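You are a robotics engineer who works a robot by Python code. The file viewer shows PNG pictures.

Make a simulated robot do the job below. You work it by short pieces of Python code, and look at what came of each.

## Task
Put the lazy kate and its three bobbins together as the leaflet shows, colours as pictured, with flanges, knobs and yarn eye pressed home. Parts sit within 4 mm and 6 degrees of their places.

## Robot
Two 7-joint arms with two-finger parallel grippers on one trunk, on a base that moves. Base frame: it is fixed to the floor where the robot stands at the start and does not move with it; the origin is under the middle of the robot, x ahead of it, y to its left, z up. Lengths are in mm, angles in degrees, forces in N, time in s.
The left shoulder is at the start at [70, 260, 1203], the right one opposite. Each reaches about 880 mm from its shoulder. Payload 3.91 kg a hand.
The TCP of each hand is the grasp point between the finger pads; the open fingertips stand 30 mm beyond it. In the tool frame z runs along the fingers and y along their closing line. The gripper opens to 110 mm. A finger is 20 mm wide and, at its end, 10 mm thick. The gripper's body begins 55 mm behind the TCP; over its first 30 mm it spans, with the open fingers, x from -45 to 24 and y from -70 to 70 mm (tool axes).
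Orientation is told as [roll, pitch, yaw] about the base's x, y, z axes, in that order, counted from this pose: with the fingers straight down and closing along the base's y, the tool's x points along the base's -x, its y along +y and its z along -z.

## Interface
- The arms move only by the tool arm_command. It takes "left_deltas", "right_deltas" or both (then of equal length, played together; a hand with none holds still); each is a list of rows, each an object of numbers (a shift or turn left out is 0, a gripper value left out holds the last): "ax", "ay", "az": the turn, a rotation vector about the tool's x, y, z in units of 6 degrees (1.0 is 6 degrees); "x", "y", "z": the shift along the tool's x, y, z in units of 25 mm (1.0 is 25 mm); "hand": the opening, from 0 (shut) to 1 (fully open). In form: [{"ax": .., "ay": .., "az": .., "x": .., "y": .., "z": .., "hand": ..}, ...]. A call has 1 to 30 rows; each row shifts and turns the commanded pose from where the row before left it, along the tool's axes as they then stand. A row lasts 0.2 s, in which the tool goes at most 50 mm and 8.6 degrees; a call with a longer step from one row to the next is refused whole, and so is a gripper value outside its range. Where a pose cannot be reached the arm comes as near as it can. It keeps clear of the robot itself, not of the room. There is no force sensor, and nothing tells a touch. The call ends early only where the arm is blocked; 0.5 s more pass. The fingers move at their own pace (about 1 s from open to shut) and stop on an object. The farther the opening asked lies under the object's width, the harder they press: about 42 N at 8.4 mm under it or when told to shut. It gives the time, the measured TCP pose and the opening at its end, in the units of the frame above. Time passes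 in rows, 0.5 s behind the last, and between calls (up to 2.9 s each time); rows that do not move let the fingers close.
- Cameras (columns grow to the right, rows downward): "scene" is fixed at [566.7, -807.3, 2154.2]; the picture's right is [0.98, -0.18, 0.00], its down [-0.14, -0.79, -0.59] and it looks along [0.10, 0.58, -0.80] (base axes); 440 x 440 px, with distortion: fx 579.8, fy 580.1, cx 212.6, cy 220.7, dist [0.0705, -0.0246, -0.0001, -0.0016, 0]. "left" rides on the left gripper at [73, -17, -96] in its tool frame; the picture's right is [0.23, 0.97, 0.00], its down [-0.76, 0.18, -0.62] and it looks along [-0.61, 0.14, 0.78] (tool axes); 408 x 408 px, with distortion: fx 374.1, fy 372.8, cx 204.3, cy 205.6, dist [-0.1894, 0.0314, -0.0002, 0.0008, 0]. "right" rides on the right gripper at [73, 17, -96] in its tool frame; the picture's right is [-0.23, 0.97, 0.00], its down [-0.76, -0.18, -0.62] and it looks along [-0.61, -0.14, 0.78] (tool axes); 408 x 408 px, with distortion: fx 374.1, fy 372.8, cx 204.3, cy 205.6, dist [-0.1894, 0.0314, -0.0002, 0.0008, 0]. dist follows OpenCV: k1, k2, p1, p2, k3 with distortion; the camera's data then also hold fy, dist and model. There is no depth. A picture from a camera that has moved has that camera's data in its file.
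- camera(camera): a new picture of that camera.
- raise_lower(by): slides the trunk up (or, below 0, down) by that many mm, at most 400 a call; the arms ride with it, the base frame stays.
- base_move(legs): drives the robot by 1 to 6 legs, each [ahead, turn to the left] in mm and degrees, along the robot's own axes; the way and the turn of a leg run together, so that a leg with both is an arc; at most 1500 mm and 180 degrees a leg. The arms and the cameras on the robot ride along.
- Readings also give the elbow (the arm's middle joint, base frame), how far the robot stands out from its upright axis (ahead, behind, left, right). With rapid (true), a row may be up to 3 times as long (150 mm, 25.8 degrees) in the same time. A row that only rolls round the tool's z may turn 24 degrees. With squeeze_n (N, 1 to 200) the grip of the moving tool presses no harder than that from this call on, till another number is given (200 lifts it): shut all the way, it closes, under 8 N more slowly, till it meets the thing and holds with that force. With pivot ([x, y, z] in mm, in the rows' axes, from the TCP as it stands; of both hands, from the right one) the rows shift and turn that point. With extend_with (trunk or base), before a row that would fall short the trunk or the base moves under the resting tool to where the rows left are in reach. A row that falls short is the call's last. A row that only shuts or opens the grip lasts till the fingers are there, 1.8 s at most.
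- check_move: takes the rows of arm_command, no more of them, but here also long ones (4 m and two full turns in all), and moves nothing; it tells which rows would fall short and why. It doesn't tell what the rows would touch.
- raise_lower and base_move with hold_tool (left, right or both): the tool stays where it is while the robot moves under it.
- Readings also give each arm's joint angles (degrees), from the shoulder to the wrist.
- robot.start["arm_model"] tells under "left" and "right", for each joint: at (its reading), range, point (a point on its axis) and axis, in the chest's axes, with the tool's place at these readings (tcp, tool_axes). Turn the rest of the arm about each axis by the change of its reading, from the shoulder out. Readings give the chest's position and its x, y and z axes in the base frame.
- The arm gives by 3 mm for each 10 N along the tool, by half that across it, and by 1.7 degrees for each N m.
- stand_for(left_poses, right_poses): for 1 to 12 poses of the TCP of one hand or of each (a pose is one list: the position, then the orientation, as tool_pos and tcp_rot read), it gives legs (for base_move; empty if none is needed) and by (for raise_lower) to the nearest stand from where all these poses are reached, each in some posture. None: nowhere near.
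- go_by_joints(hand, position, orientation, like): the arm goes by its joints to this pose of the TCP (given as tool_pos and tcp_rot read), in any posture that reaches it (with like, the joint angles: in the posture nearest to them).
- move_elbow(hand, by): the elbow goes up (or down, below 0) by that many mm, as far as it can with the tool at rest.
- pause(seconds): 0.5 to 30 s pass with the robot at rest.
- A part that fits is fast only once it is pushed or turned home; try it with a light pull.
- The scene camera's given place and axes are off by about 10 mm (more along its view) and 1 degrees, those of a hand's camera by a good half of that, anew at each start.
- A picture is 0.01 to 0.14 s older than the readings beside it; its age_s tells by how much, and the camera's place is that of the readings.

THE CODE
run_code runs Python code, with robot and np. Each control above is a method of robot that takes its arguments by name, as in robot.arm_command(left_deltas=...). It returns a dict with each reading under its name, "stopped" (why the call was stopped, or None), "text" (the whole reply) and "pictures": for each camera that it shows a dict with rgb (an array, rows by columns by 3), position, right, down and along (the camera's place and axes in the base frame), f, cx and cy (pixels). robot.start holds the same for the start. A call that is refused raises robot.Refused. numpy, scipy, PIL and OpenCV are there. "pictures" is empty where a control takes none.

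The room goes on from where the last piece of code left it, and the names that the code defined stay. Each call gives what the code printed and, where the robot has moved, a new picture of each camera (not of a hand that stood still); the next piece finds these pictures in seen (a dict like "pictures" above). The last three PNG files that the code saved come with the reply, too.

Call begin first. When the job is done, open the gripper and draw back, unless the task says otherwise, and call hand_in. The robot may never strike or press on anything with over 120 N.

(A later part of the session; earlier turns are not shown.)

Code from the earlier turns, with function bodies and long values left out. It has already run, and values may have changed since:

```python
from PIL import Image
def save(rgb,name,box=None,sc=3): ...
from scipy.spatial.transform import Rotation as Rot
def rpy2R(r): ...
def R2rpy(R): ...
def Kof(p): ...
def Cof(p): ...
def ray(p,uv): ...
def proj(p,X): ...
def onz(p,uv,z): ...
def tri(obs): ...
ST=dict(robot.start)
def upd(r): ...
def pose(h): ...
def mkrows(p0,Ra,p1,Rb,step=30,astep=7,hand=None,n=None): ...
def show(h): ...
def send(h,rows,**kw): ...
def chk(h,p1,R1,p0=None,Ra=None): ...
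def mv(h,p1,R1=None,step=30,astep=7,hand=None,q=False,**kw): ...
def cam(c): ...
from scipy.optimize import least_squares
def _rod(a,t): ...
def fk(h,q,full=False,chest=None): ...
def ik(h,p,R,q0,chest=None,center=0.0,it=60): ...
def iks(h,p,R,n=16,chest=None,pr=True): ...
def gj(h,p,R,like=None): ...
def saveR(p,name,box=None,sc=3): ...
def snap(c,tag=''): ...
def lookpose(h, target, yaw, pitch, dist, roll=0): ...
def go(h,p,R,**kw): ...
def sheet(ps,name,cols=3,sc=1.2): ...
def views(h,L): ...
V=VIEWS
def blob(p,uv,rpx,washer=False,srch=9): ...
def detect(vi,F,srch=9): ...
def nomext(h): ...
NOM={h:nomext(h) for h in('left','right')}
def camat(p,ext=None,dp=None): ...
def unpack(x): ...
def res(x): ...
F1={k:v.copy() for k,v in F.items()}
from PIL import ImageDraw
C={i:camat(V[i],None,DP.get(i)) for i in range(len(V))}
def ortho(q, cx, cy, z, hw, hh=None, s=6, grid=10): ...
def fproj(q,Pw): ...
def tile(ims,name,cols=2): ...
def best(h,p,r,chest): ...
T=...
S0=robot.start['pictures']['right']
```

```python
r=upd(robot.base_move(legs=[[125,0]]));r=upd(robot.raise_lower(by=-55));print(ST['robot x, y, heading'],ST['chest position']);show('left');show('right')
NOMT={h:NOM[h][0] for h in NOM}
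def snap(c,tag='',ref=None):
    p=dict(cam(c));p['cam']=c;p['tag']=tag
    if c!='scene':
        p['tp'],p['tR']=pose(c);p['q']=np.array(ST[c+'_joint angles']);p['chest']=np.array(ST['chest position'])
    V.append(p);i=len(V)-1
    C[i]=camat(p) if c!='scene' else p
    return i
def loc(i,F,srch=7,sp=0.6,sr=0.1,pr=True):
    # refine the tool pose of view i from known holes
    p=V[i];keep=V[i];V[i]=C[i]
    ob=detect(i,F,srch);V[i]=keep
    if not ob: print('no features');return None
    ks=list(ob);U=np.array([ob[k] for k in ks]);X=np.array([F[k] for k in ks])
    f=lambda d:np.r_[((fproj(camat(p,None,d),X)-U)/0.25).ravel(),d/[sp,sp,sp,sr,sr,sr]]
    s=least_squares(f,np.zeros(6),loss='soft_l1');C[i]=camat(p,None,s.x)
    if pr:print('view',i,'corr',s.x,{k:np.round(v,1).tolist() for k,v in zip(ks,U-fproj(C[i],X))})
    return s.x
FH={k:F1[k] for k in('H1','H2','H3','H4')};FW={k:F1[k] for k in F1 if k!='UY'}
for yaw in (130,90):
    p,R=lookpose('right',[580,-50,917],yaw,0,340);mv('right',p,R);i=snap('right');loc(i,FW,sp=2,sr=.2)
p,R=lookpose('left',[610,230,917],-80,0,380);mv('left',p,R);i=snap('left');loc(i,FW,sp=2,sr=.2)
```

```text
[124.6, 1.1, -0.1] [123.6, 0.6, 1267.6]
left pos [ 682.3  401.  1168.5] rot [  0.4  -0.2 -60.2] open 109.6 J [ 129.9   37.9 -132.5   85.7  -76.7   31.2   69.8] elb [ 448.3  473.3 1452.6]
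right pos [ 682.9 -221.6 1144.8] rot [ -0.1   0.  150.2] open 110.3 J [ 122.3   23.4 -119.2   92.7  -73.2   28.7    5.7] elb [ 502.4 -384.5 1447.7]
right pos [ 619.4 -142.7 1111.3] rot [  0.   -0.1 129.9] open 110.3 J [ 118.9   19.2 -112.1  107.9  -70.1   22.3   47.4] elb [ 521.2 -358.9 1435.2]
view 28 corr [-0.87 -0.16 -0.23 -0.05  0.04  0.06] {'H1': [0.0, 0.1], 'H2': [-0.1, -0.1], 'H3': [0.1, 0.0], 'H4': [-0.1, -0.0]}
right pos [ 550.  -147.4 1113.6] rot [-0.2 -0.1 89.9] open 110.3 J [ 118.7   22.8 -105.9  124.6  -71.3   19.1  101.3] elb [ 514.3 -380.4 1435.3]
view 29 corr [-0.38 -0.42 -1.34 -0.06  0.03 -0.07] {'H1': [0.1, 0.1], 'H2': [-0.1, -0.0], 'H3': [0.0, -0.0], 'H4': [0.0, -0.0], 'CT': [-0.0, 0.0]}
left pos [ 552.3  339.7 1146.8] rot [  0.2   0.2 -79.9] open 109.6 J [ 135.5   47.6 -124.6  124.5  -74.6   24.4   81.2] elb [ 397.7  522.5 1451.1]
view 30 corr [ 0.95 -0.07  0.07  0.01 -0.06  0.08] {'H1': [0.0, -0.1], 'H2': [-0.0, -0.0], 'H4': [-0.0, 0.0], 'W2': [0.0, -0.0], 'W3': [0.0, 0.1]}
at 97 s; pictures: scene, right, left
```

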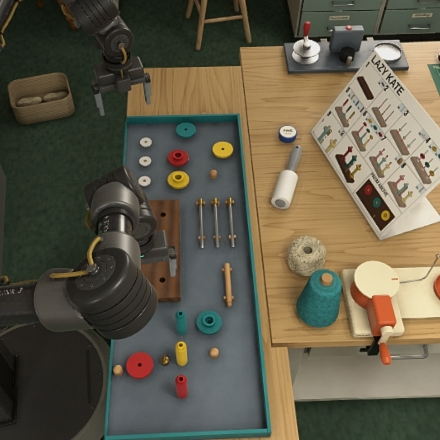

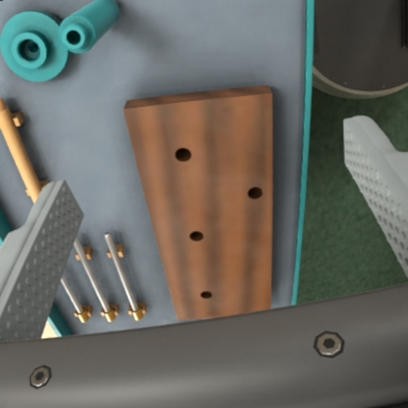

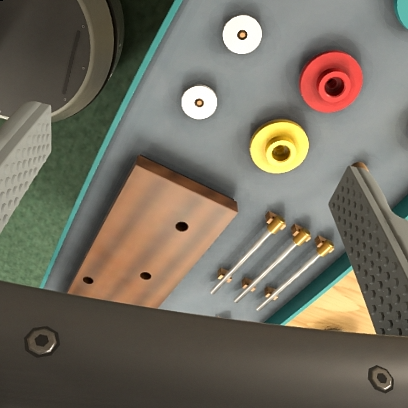

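```python
def grip(h,mm,wait=0,**kw):
    r=send(h,[{'hand':float(mm)/110}]+[{}]*wait if not wait else [{'hand':float(mm)/110}]+[{'x':0.0}]*wait,**kw);print(h,'opening',ST[h+'_opening']);return r
def crop(q,uv,hw=40,sc=8,marks=(),lines=(),flip=False):
    x0=int(round(uv[0]))-hw;y0=int(round(uv[1]))-hw
    im=Image.fromarray(np.asarray(q['rgb']).astype(np.uint8)).crop((x0,y0,x0+2*hw,y0+2*hw)).resize((2*hw*sc,2*hw*sc),Image.BICUBIC)
    d=ImageDraw.Draw(im);T=lambda u:((u[0]-x0+.5)*sc,(u[1]-y0+.5)*sc)
    for X in marks:
        a,b=T(fproj(q,X));d.line([(a-5,b),(a+5,b)],fill=(255,0,255));d.line([(a,b-5),(a,b+5)],fill=(255,0,255))
    for L in lines:
        col=(0,255,0)
        if isinstance(L,tuple):L,col=L
        d.line([T(u) for u in fproj(q,np.array(L))],fill=col,width=1)
    if flip: im=im.rotate(180)
    return im
def fing(q,op):
    return [np.array([q['tp']+q['tR']@np.array([x,s*op/2,z]) for x,z in[(-10,0),(-10,30),(10,30),(10,0)]]) for s in(-1,1)]
ims=[];FV={}
for h in('left','right'):
    for op in (110,50,0):
        grip(h,op);i=snap(h);loc(i,FW,sp=2,sr=.2);FV[h,op]=(i,ST[h+'_opening'])
        ims.append(crop(C[i],(204,170),170,2,lines=fing(C[i],ST[h+'_opening'])));show(h)
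tile(ims,'a.png',3)
```

```text
left opening 109.6
view 31 corr [ 1.13 -0.23 -0.09  0.05 -0.08 -0.08] {'H1': [0.0, -0.1], 'H2': [-0.0, 0.0], 'H4': [-0.0, 0.0], 'W2': [-0.0, -0.0], 'W3': [0.0, 0.0]}
left pos [ 552.3  340.2 1146.7] rot [  0.    0.1 -79.7] open 109.6 J [ 135.4   47.6 -124.6  124.3  -74.7   24.5   81.1] elb [ 397.6  521.8 1448. ]
left opening 49.4
view 32 corr [ 0.28  1.22  0.67  0.05 -0.03 -0.11] {'H1': [0.1, -0.1], 'H2': [-0.0, 0.0], 'W2': [-0.0, 0.0], 'W3': [-0.0, 0.0]}
left pos [ 553.1  338.6 1145.4] rot [  0.    0.1 -79.7] open 49.4 J [ 135.3   47.7 -124.6  124.4  -74.7   24.5   81.1] elb [ 397.6  521.8 1448. ]
left opening 0.0
view 33 corr [ 0.24  1.27  0.49  0.01 -0.01 -0.06] {'H4': [0.0, -0.0], 'W2': [-0.0, 0.0], 'W3': [0.0, 0.0]}
left pos [ 553.3  338.2 1145.1] rot [  0.    0.1 -79.7] open 0.0 J [ 135.2   47.6 -124.5  124.3  -74.6   24.5   81.2] elb [ 400.7  523.6 1449. ]
right opening 110.3
view 34 corr [-0.35 -0.42 -1.24  0.01 -0.01 -0.2 ] {'H1': [0.0, 0.1], 'H2': [-0.1, -0.0], 'H3': [0.1, -0.0], 'H4': [0.0, -0.0], 'CT': [-0.0, 0.0]}
right pos [ 549.7 -147.4 1113.1] rot [-0.1 -0.1 90.2] open 110.3 J [ 118.9   22.8 -105.8  124.6  -71.3   19.4  101.2] elb [ 513.6 -379.  1433.6]
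right opening 50.3
view 35 corr [ 0.53 -0.75  0.27  0.01 -0.01 -0.19] {'H1': [0.0, 0.1], 'H2': [-0.1, -0.0], 'H3': [0.0, -0.0], 'H4': [0.0, -0.1], 'CT': [-0.0, 0.0]}
right pos [ 549.2 -146.9 1111.3] rot [-0.1 -0.1 90.2] open 50.3 J [ 118.8   22.8 -105.8  124.4  -71.4   19.4  101.1] elb [ 513.7 -378.7 1435.9]
right opening 0.1
view 36 corr [ 0.17 -0.97  0.71  0.07 -0.05 -0.06] {'H3': [-1.8, -3.9], 'H4': [0.4, 0.2], 'CT': [0.1, 0.1]}
right pos [ 548.7 -147.4 1111.8] rot [-0.1 -0.1 90.1] open 0.1 J [ 118.9   22.9 -105.7  124.6  -71.4   19.4  101.2] elb [ 514.1 -379.5 1434. ]
at 102 s; pictures: scene, right, left
```

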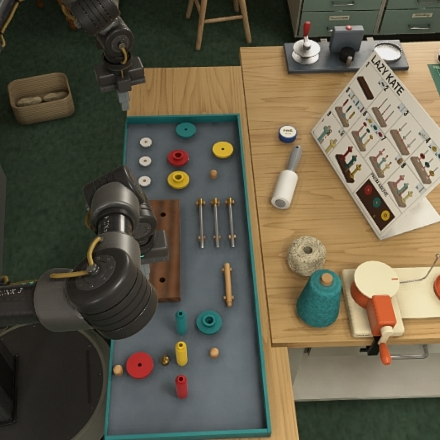

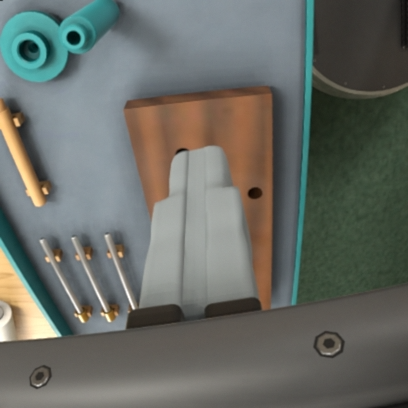

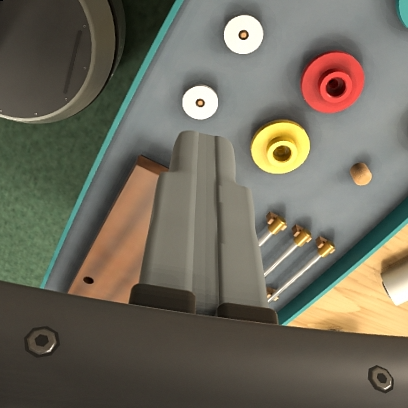

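View /workdir/runs/start0/a.png

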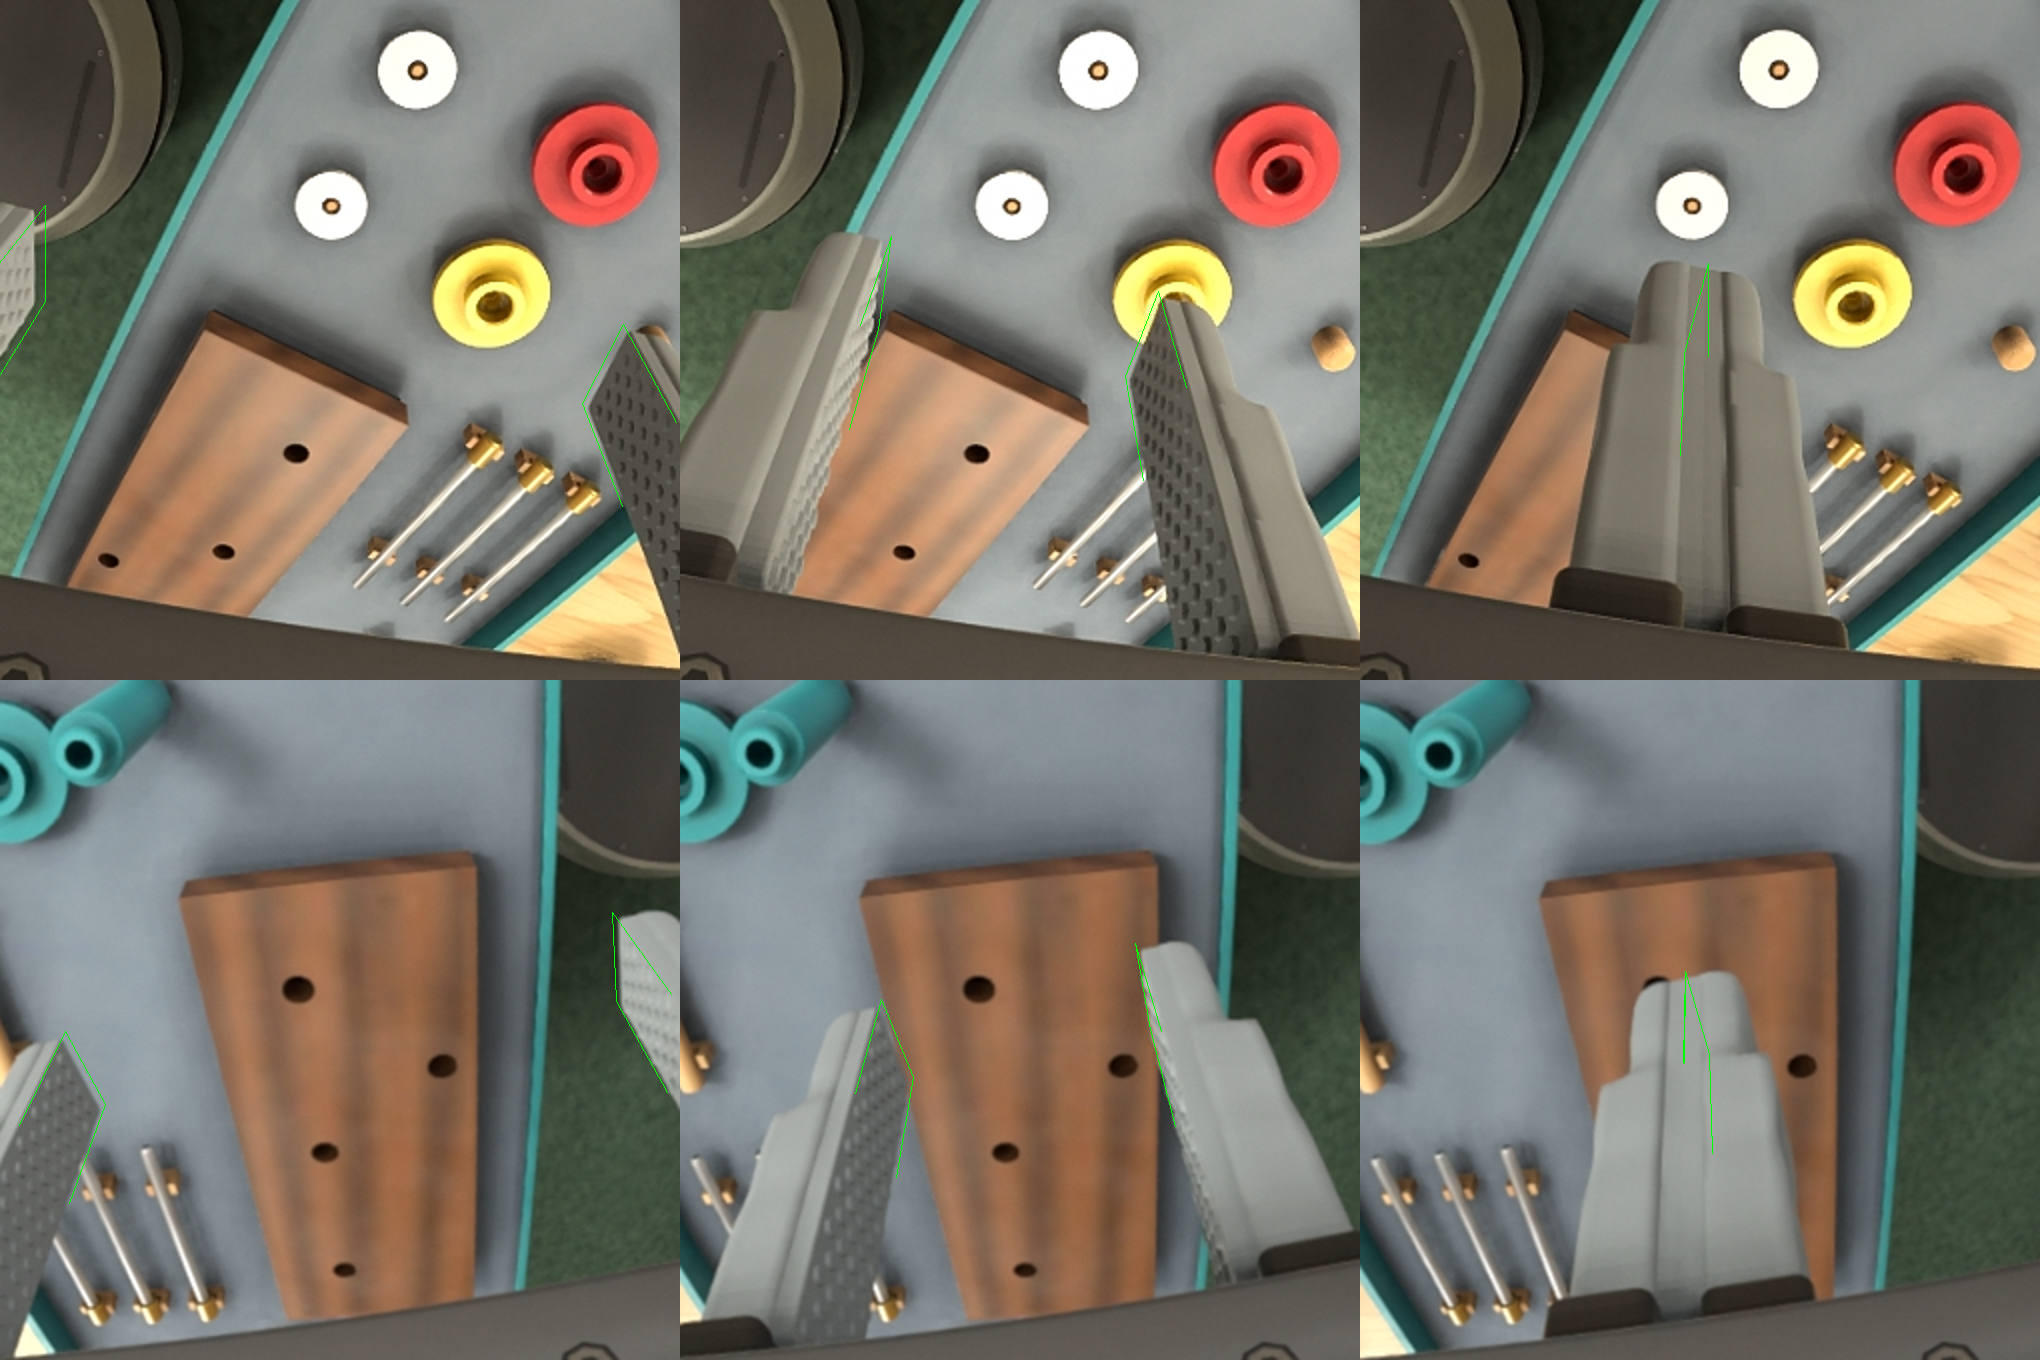

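```python
print('wall top',tri([(C[2],(0,0))]*1+[(C[3],(0,0))]) if 0 else '')
grip('left',110);grip('right',30)
TH=-7.3
mv('right',[650,-80,1130],rpy2R([0,15,175]))
Rp=rpy2R([0,43,-90+TH])
mv('right',[700,90,1040],Rp)
p,R=lookpose('left',[690,60,1060],-35,-25,330);print(p,chk('left',p,R))
```

```text
wall top 
left opening 109.6
right opening 29.9
right pos [ 651.6  -80.2 1129.6] rot [  0.2  15.1 175. ] open 29.9 J [ 124.4    8.1 -116.1  106.5  -64.    12.3   11.4] elb [ 516.3 -284.6 1468.1]
right pos [ 697.9   90.7 1040. ] rot [  0.   43.3 -97. ] open 29.9 J [ 102.     7.3 -120.    86.6  -17.8   12.2  -83.2] elb [ 566.7 -280.1 1331.2]
[ 540.58  128.99 1189.77] every row is in reach
at 110 s; pictures: scene, right, left
```

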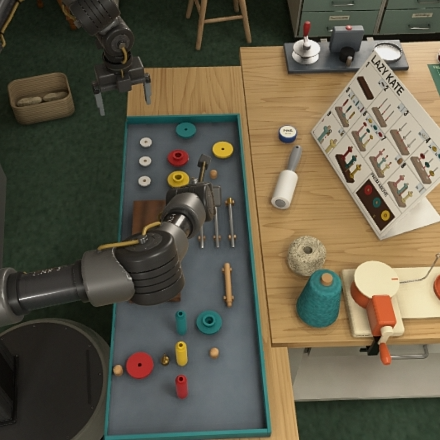

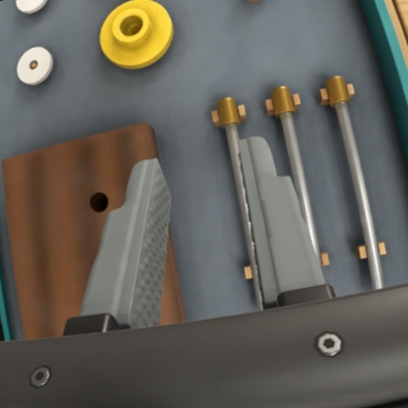

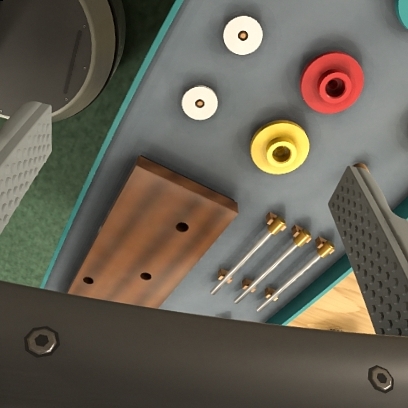

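```python
p=[530,230,1080];R=rpy2R([0,-42,-50]);print(chk('left',p,R))
mv('left',p,R);i=snap('left');j=snap('right');loc(j,FW)
q=C[i];tp,tR=C[j]['tp'],C[j]['tR']
def box(xs,ys,zs):
    L=[]
    for z in zs:L.append([(xs[0],ys[0],z),(xs[1],ys[0],z),(xs[1],ys[1],z),(xs[0],ys[1],z),(xs[0],ys[0],z)])
    return [np.array(l)@tR.T+tp for l in L]
crop(q,(204,204),204,3,marks=[tp,C[j]['position']],lines=box((-45,24),(-70,70),(-55,-85))+fing(C[j],30),flip=True).save('a.png')
```

```text
left hand would fall short: row 9, 10 (row 9: joint 3, 4 at its end (1 is at the shoulder); short by 5.0 mm and 2.0 degrees; the last pose is in reach with the trunk moved by 50.0 mm; with extend_with the robot looks for a place from which the rows are in reach)
left pos [ 533.4  247.  1091.1] rot [  1.7 -35.7 -55.8] open 109.6 J [ 131.1   60.1 -135.8  143.8  -36.6   -9.8  109.6] elb [ 364.4  576.5 1389.8]
view 38 corr [ 0.42 -0.34  0.39  0.07  0.01  0.  ] {'H1': [-0.1, -0.2], 'W3': [0.1, 0.2]}
at 113 s; pictures: scene, left, a.png
```

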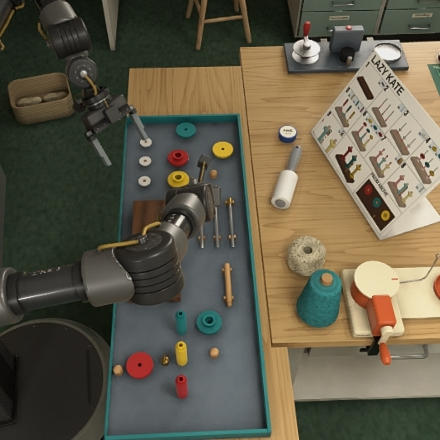

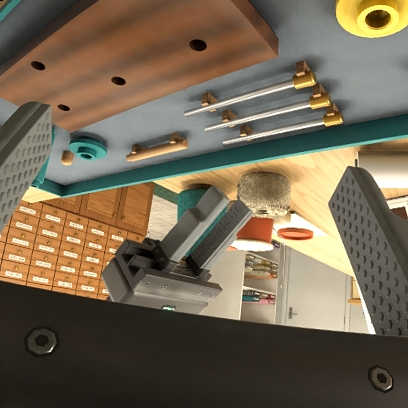

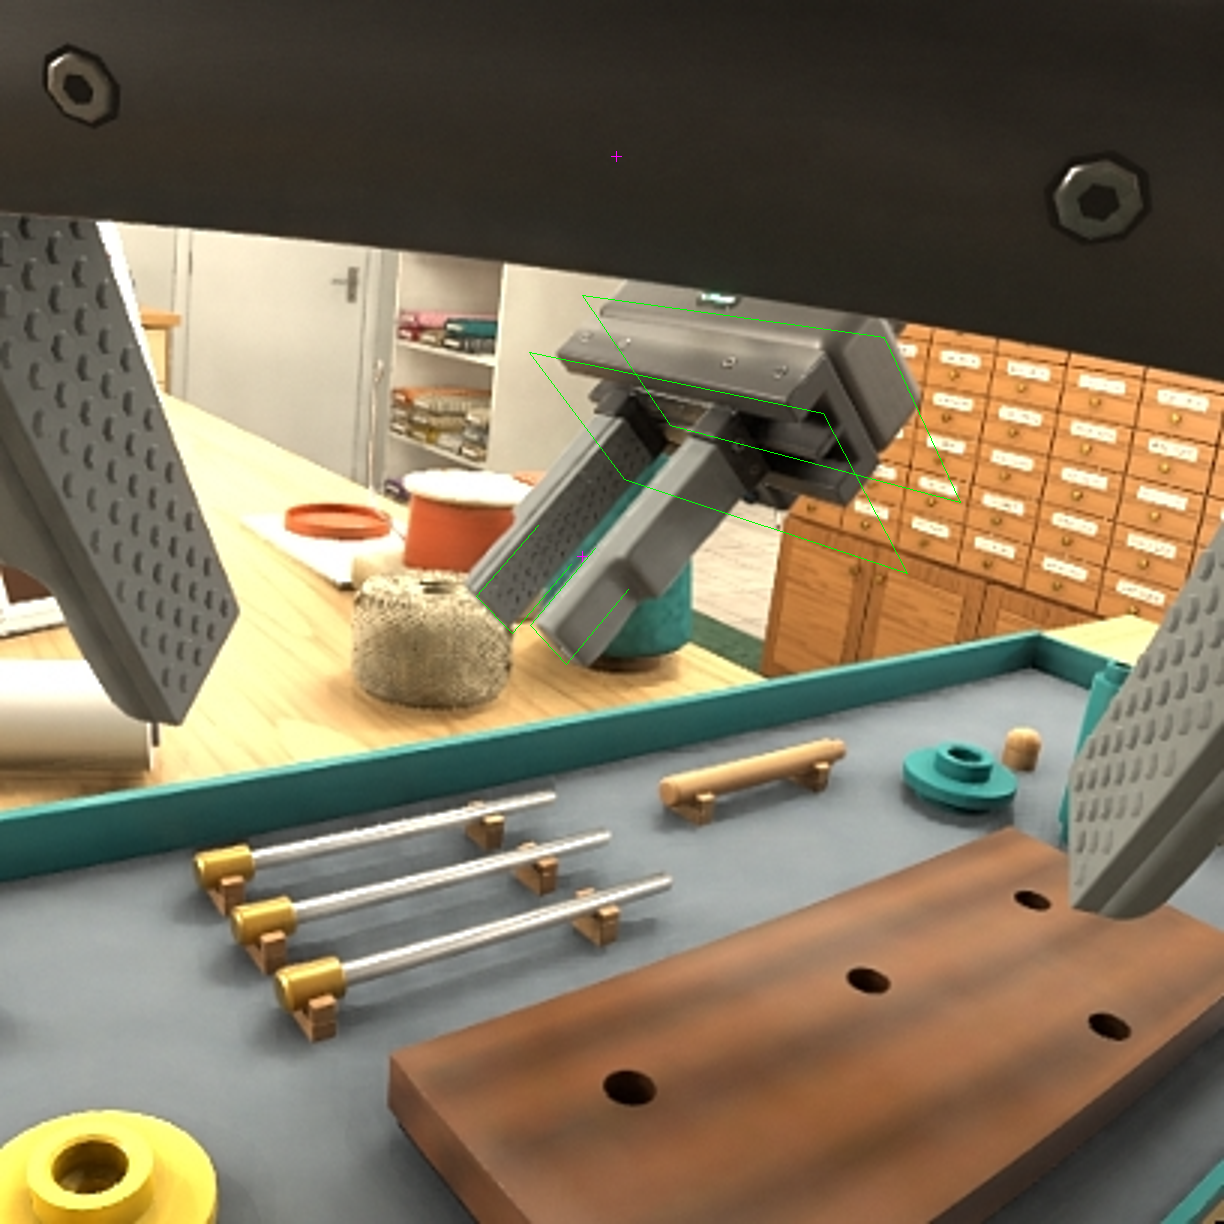

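```python
loc(37,FW);q=C[37]
fl=lambda u,v,s=3:(408-u/s-.5,408-v/s-.5)
b=onz(q,fl(400,812),889.5);o,d=ray(q,fl(400,765));print('wall foot',b,'top z',(o+d*np.linalg.norm((b-o)[:2])/np.linalg.norm(d[:2]))[2])
t=onz(q,fl(388,1055),917.2);o,d=ray(q,fl(388,1108));print('base corner',t,'lower edge z',(o+d*np.linalg.norm((t-o)[:2])/np.linalg.norm(d[:2]))[2])
t=onz(q,fl(311,1008),903);o,d=ray(q,fl(313,1040));print('cradle',t,'foot z',(o+d*np.linalg.norm((t-o)[:2])/np.linalg.norm(d[:2]))[2])
def perp(a):
    a=np.array(a,float);a/=np.linalg.norm(a);e=np.cross(a,[0,0,1.] if abs(a[2])<.9 else [1.,0,0]);e/=np.linalg.norm(e);return a,e,np.cross(a,e)
def circ(c,a,r,n=48):
    a,e,f=perp(a);t=np.linspace(0,2*np.pi,n+1)[:,None];return np.array(c,float)+r*(e*np.cos(t)+f*np.sin(t))
def cyl(q,c,a,r,s0,s1):
    a=np.array(a,float);a/=np.linalg.norm(a);c=np.array(c,float);w=q['position']-c;w=w-a*(w@a);D=np.linalg.norm(w);w/=D;n=np.cross(a,w)
    L=[circ(c+a*s0,a,r),circ(c+a*s1,a,r)]
    for sg in(-1,1):
        off=r*(w*r/D+sg*n*np.sqrt(max(0,1-(r/D)**2)));L.append(np.array([c+a*s+off for s in np.linspace(s0,s1,8)]))
    return L
def rodm(q,c,a): return cyl(q,c,a,7,0,20)+cyl(q,c,a,4,20,160)
U=np.array([np.sin(np.radians(7.3)),np.cos(np.radians(7.3)),0]);Vx=np.array([U[1],-U[0],0])
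RB=[np.array([720.3,179.6,903.3])+Vx*40*k for k in range(3)]
ims=[]
for i in(37,38):
    q=C[i];L=sum([rodm(q,b,-U) for b in RB],[])
    ims.append(crop(q,fproj(q,RB[1]-U*10),60,7,lines=L));ims.append(crop(q,fproj(q,RB[1]-U*140),60,7,lines=L))
tile(ims,'a.png')
```

```text
view 37 corr [ 0.37 -1.01  0.26  0.03 -0.07 -0.1 ] {'H1': [0.1, -0.3], 'H2': [-0.0, 0.0], 'H3': [-0.0, 0.3], 'H4': [-0.1, -0.1], 'CT': [0.2, 0.1]}
wall foot [823.02  61.86 889.5 ] top z 912.5352676748886
base corner [662.3  179.35 917.2 ] lower edge z 898.0210064757407
cradle [707.93 176.1  903.  ] foot z 890.5123073510979
at 113 s; pictures: a.png
```

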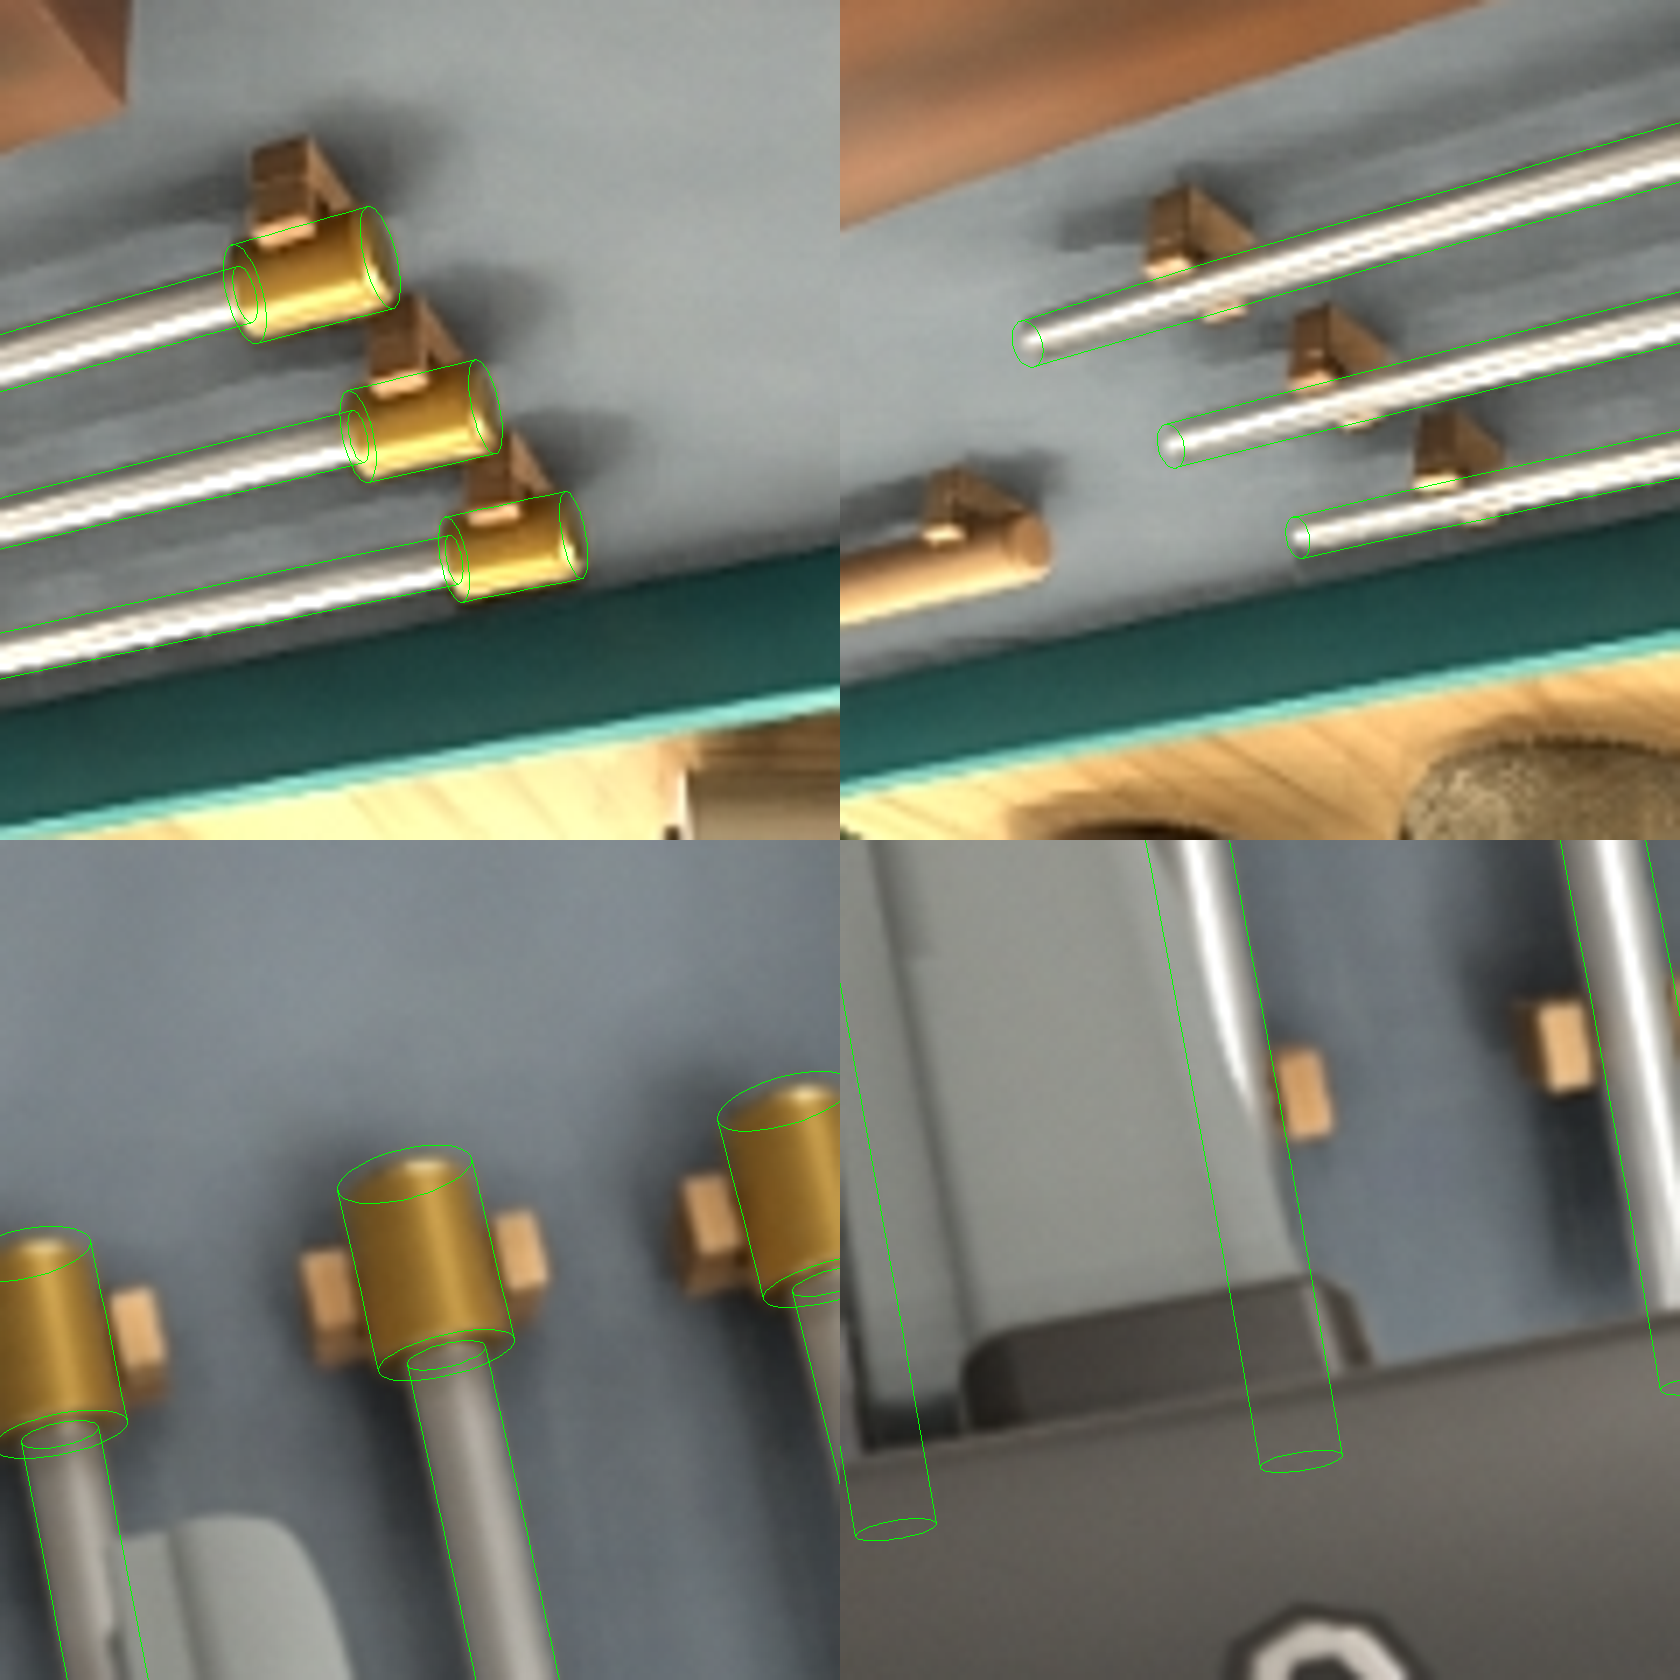

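```python
def mv(h,p1,R1=None,step=30,astep=7,hand=None,q=False,frm=None,check=True,**kw):
    p0,Ra=pose(h) if frm is None else frm
    if R1 is None:R1=Ra
    if check and (np.linalg.norm(np.array(p1)-p0)>25 or np.degrees(Rot.from_matrix(Ra.T@R1).magnitude())>6):
        t=chk(h,p1,R1,p0,Ra)
        if 'every row' not in t: raise RuntimeError(t)
    r=send(h,mkrows(p0,Ra,p1,R1,step,astep,hand),**kw)
    if not q: show(h)
    return r
def vp(i): return C[i]['tp'],C[i]['tR']
Z=np.array([0,0,1.])
def rodgrasp(k,L=46): return RB[k]-U*L-24.5*Rp[:,2]
g=rodgrasp(0);print(g)
mv('right',g+Z*30,Rp,hand=26/110)
j=snap('right');loc(j,FW);i=snap('left');loc(i,FW)
print('err',vp(j)[0]-g-Z*30,Rot.from_matrix(vp(j)[1]@Rp.T).as_rotvec(degrees=True))
tile([crop(C[j],(204,140),130,3,lines=rodm(C[j],RB[0],-U)+fing(C[j],ST['right_opening'])),crop(C[i],fproj(C[i],g),65,6,lines=fing(C[j],ST['right_opening']),flip=True)],'a.png')
```

```text
[712.33 117.4  921.22]
right pos [711.4 116.6 951.1] rot [ -0.2  42.7 -97.6] open 25.8 J [  91.1    0.8 -122.8   73.5  -15.    12.4  -88.4] elb [ 572.9 -240.  1259.3]
no features
view 40 corr [ 0.78 -0.    0.41  0.02 -0.07 -0.05] {'H1': [-0.1, -0.1], 'H2': [-0.1, -0.0], 'H3': [-0.1, 0.2], 'H4': [0.0, -0.2], 'CT': [0.3, 0.1]}
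err [-0.93 -0.8  -0.12] [-0.28  0.18 -0.16]
at 114 s; pictures: scene, right, a.png
```

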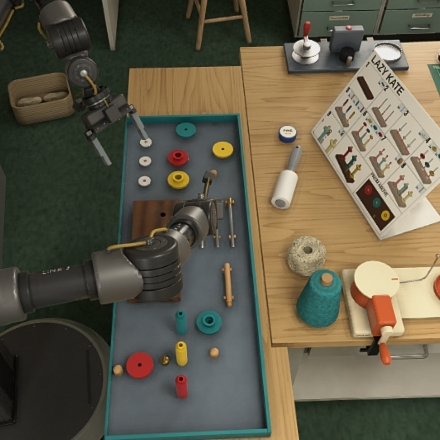

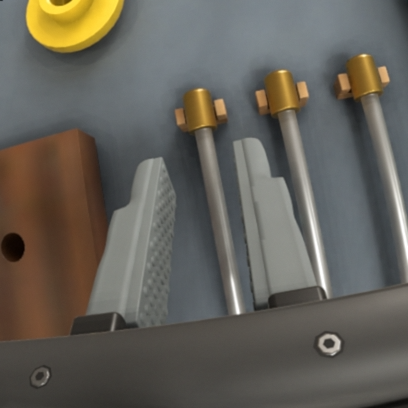

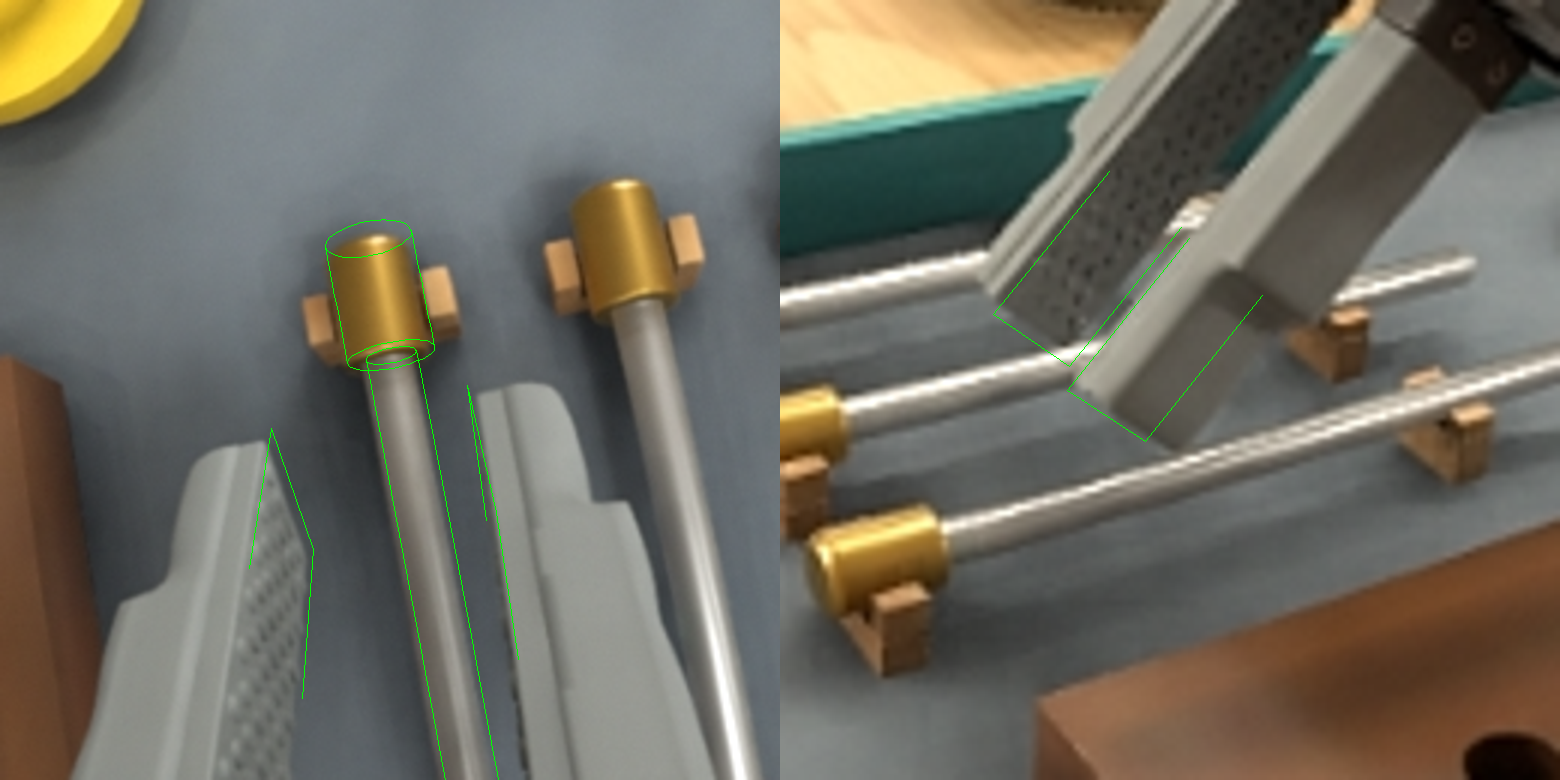

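```python
mv('right',g+Z*0.4,Rp,step=10)
grip('right',0);show('right')
j=snap('right');i=snap('left');loc(i,FW)
tp,tR=vp(j);HB=tR.T@(RB[0]-tp);HA=tR.T@(-U);print('in hand',HB,HA)
mv('right',tp+Z*60,tR,step=10)
j2=snap('right')
tile([crop(C[j],(204,100),100,4,lines=rodm(C[j],RB[0],-U)),crop(C[j2],(204,100),100,4,lines=rodm(C[j2],vp(j2)[0]+vp(j2)[1]@HB,vp(j2)[1]@HA)),crop(C[i],fproj(C[i],g),65,6,lines=fing(C[j],ST['right_opening']),flip=True)],'a.png')
```

```text
right pos [714.2 116.6 921.9] rot [ -0.2  43.1 -97.7] open 25.8 J [  87.5   -0.1 -123.8   70.1  -13.3   12.5  -90.6] elb [ 568.3 -233.4 1234.1]
right opening 6.5
right pos [713.  117.2 921. ] rot [ -0.3  43.2 -97.8] open 6.5 J [  87.5   -0.1 -123.7   70.2  -13.3   12.4  -90.5] elb [ 568.3 -233.4 1234.1]
view 42 corr [ 0.49  0.01  0.61  0.01 -0.07 -0.11] {'H1': [-0.1, -0.1], 'H2': [-0.0, -0.0], 'H3': [-0.1, 0.2], 'H4': [0.0, -0.1], 'CT': [0.4, 0.1]}
in hand [33.67 -0.94 55.91] [-0.73  0.01 -0.68]
right pos [714.1 116.7 980.7] rot [ -0.2  43.  -97.7] open 6.6 J [  95.2    1.1 -123.5   75.9  -14.1   13.3  -85.1] elb [ 574.6 -243.7 1285.6]
at 118 s; pictures: scene, right, a.png
```

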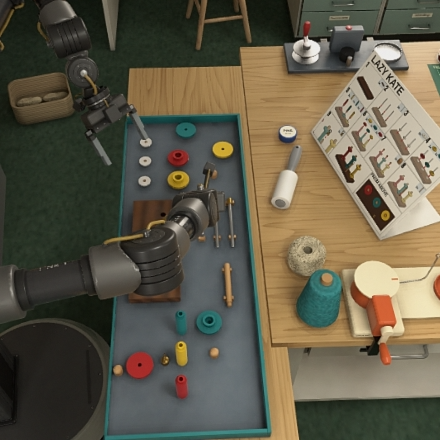

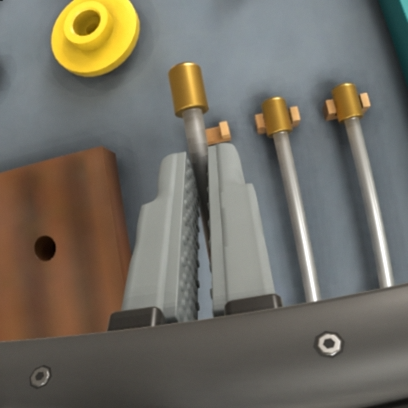

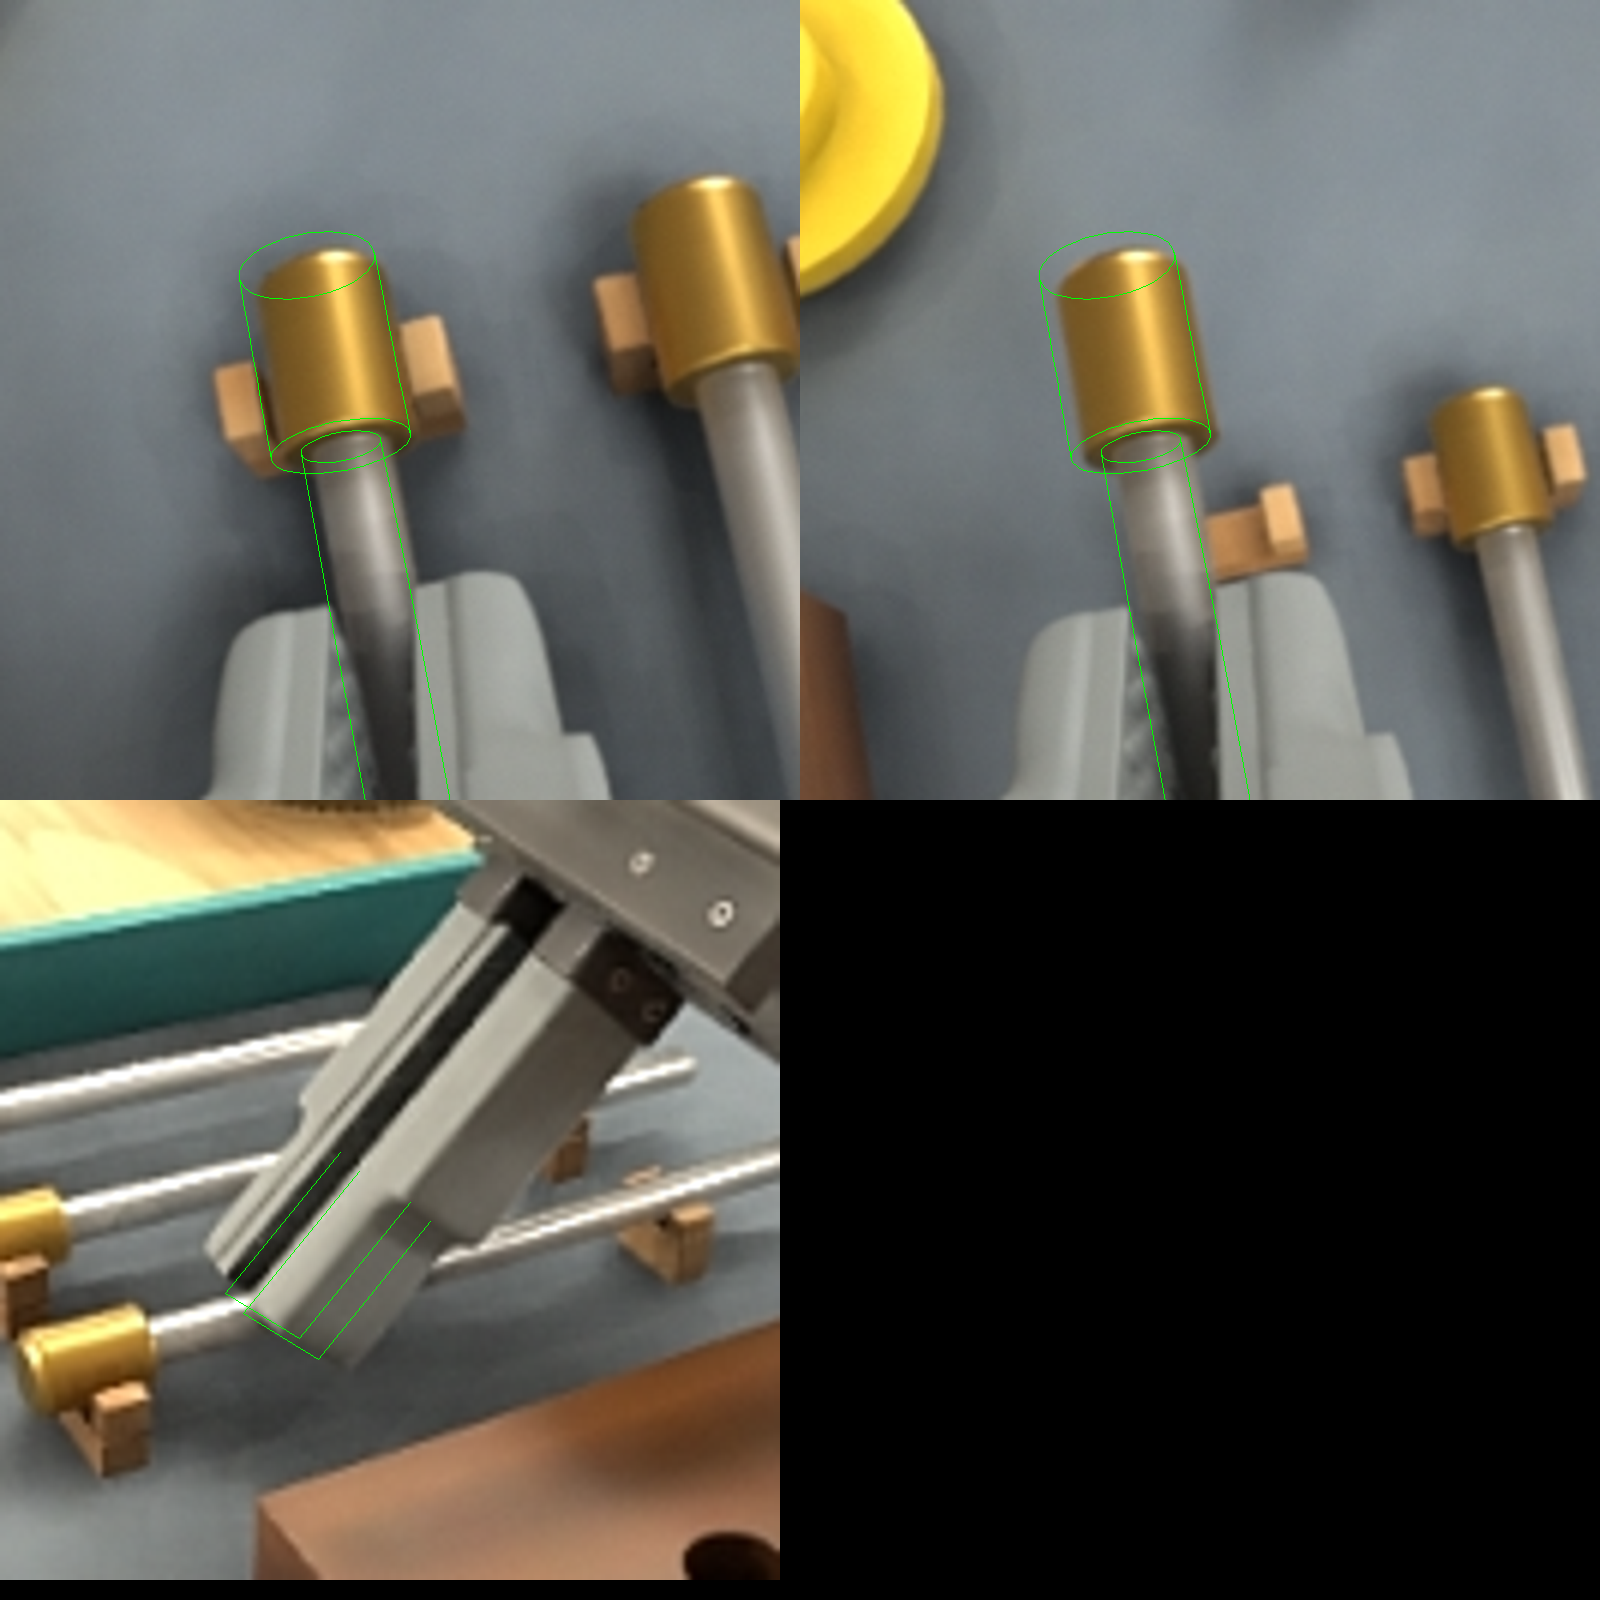

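```python
HB[1]=0;HA[1]=0;HA/=np.linalg.norm(HA)
def upright(HA,yaw):
    # tool orientation with the held part's axis HA pointing up, tool heading yaw
    pitch=-np.degrees(np.arctan2(-HA[0],-HA[2]));R=rpy2R([0,pitch,yaw]);a=R@HA
    return Rot.from_rotvec(np.cross(a,Z)).as_matrix()@R
Ri=upright(HA,45);print(R2rpy(Ri),Ri@HA)
mv('right',[690,20,1090],Rp)
mv('right',[680,-20,1100],rpy2R([0,15,175]))
mv('right',[660,-10,1080],rpy2R([0,-20,100]))
mv('right',[640,20,1040],Ri)
for yaw,pt,d in [(-45,-15,300),(-55,-15,300),(-65,-20,300),(-45,-10,280)]:
    p,R=lookpose('left',F1['H1']+Z*10,yaw,pt,d);print(p,chk('left',p,R))
```

```text
[  0.  -46.8  45. ] [ 0. -0.  1.]
right pos [ 689.9   18.4 1090.9] rot [ -0.1  43.2 -97.2] open 6.6 J [ 109.2   17.7 -120.8   96.7  -18.7   14.7  -83. ] elb [ 548.3 -352.3 1370.2]
right pos [ 679.7  -18.8 1099.8] rot [  0.3  15.3 175.2] open 6.6 J [ 118.3   -1.5 -116.    92.7  -64.8   11.9    8.3] elb [ 530.5 -222.  1433.8]
right pos [ 660.9  -10.5 1080. ] rot [  0.1 -20.5  99.9] open 6.6 J [102.2  12.6 -97.8  89.1 -65.4  19.4  71.7] elb [ 562.7 -313.5 1345.1]
right pos [ 638.8   20.9 1039.8] rot [ -0.6 -46.6  45.3] open 6.6 J [ 87.   18.5 -93.  118.2 -54.7 -40.3 131. ] elb [ 558.9 -349.7 1247. ]
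[ 513.33  198.69 1062.19] left hand would fall short: row 3 (row 3: joint 3, 4 at its end (1 is at the shoulder); short by 7.0 mm and 2.0 degrees; another posture of the arm reaches the last pose; with extend_with the robot looks for a place from which the rows are in reach)
[ 526.    215.01 1062.19] every row is in reach
[ 536.52  239.14 1051.58] every row is in reach
[ 533.    182.97 1056.68] every row is in reach
at 127 s; pictures: scene, right
```

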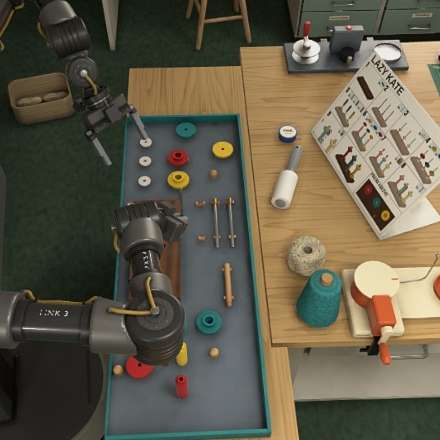

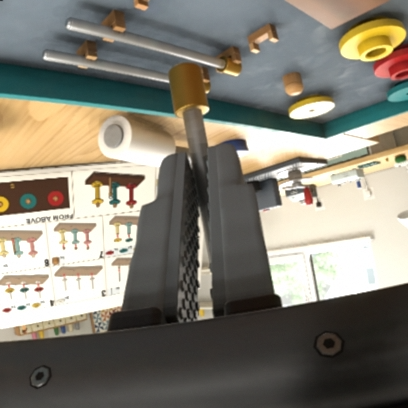

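```python
mv('left',[528,262,1025],rpy2R([0,-26,-58]))
def hover(h,HB,R,X,**kw): return mv(h,np.array(X,float)-R@HB,R,**kw)
hover('right',HB,Ri,F1['H1']+Z*50)
hover('right',HB,Ri,F1['H1']+Z*12,step=10)
j=snap('right');loc(j,FW);i=snap('left');loc(i,FW)
def inh(j,HB,HA): tp,tR=vp(j);return tp+tR@HB,tR@HA
b,a=inh(j,HB,HA);print(b-F1['H1'],a)
hole=lambda k:[(circ(F1[k],Z,7.4),(255,0,255))]
tile([crop(C[j],fproj(C[j],b),50,8,lines=rodm(C[j],b,a)+hole('H1'),flip=True),crop(C[i],fproj(C[i],b+Z*15),50,8,lines=rodm(C[i],b,a)+hole('H1'),flip=True)],'a.png')
```

```text
left pos [ 529.8  263.1 1025.2] rot [  0.  -26.  -57.9] open 109.6 J [ 115.4   58.9 -127.2  139.3  -45.5  -10.3  104.9] elb [ 398.8  573.6 1341. ]
right pos [ 600.   123.1 1032. ] rot [  0.  -46.9  44.9] open 6.6 J [ 87.7   0.3 -94.7 110.9 -61.2 -45.1 144.3] elb [ 572.6 -233.5 1249. ]
right pos [601.9 120.7 992.3] rot [ -0.1 -46.9  44.9] open 6.6 J [ 82.8   1.5 -98.4 109.1 -53.5 -48.9 136.4] elb [ 570.3 -238.1 1215.2]
view 44 corr [-0.71  0.62 -0.17  0.01  0.02  0.01] {'H1': [-0.0, 0.0]}
view 45 corr [-0.68 -0.11  0.18  0.04 -0.   -0.01] {'H1': [1.1, -1.1], 'H2': [-0.0, 0.0], 'H3': [-0.1, 0.2], 'W3': [-0.1, 0.1]}
[ 0.94 -0.59 12.19] [-0. -0.  1.]
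at 132 s; pictures: scene, right, left, a.png
```

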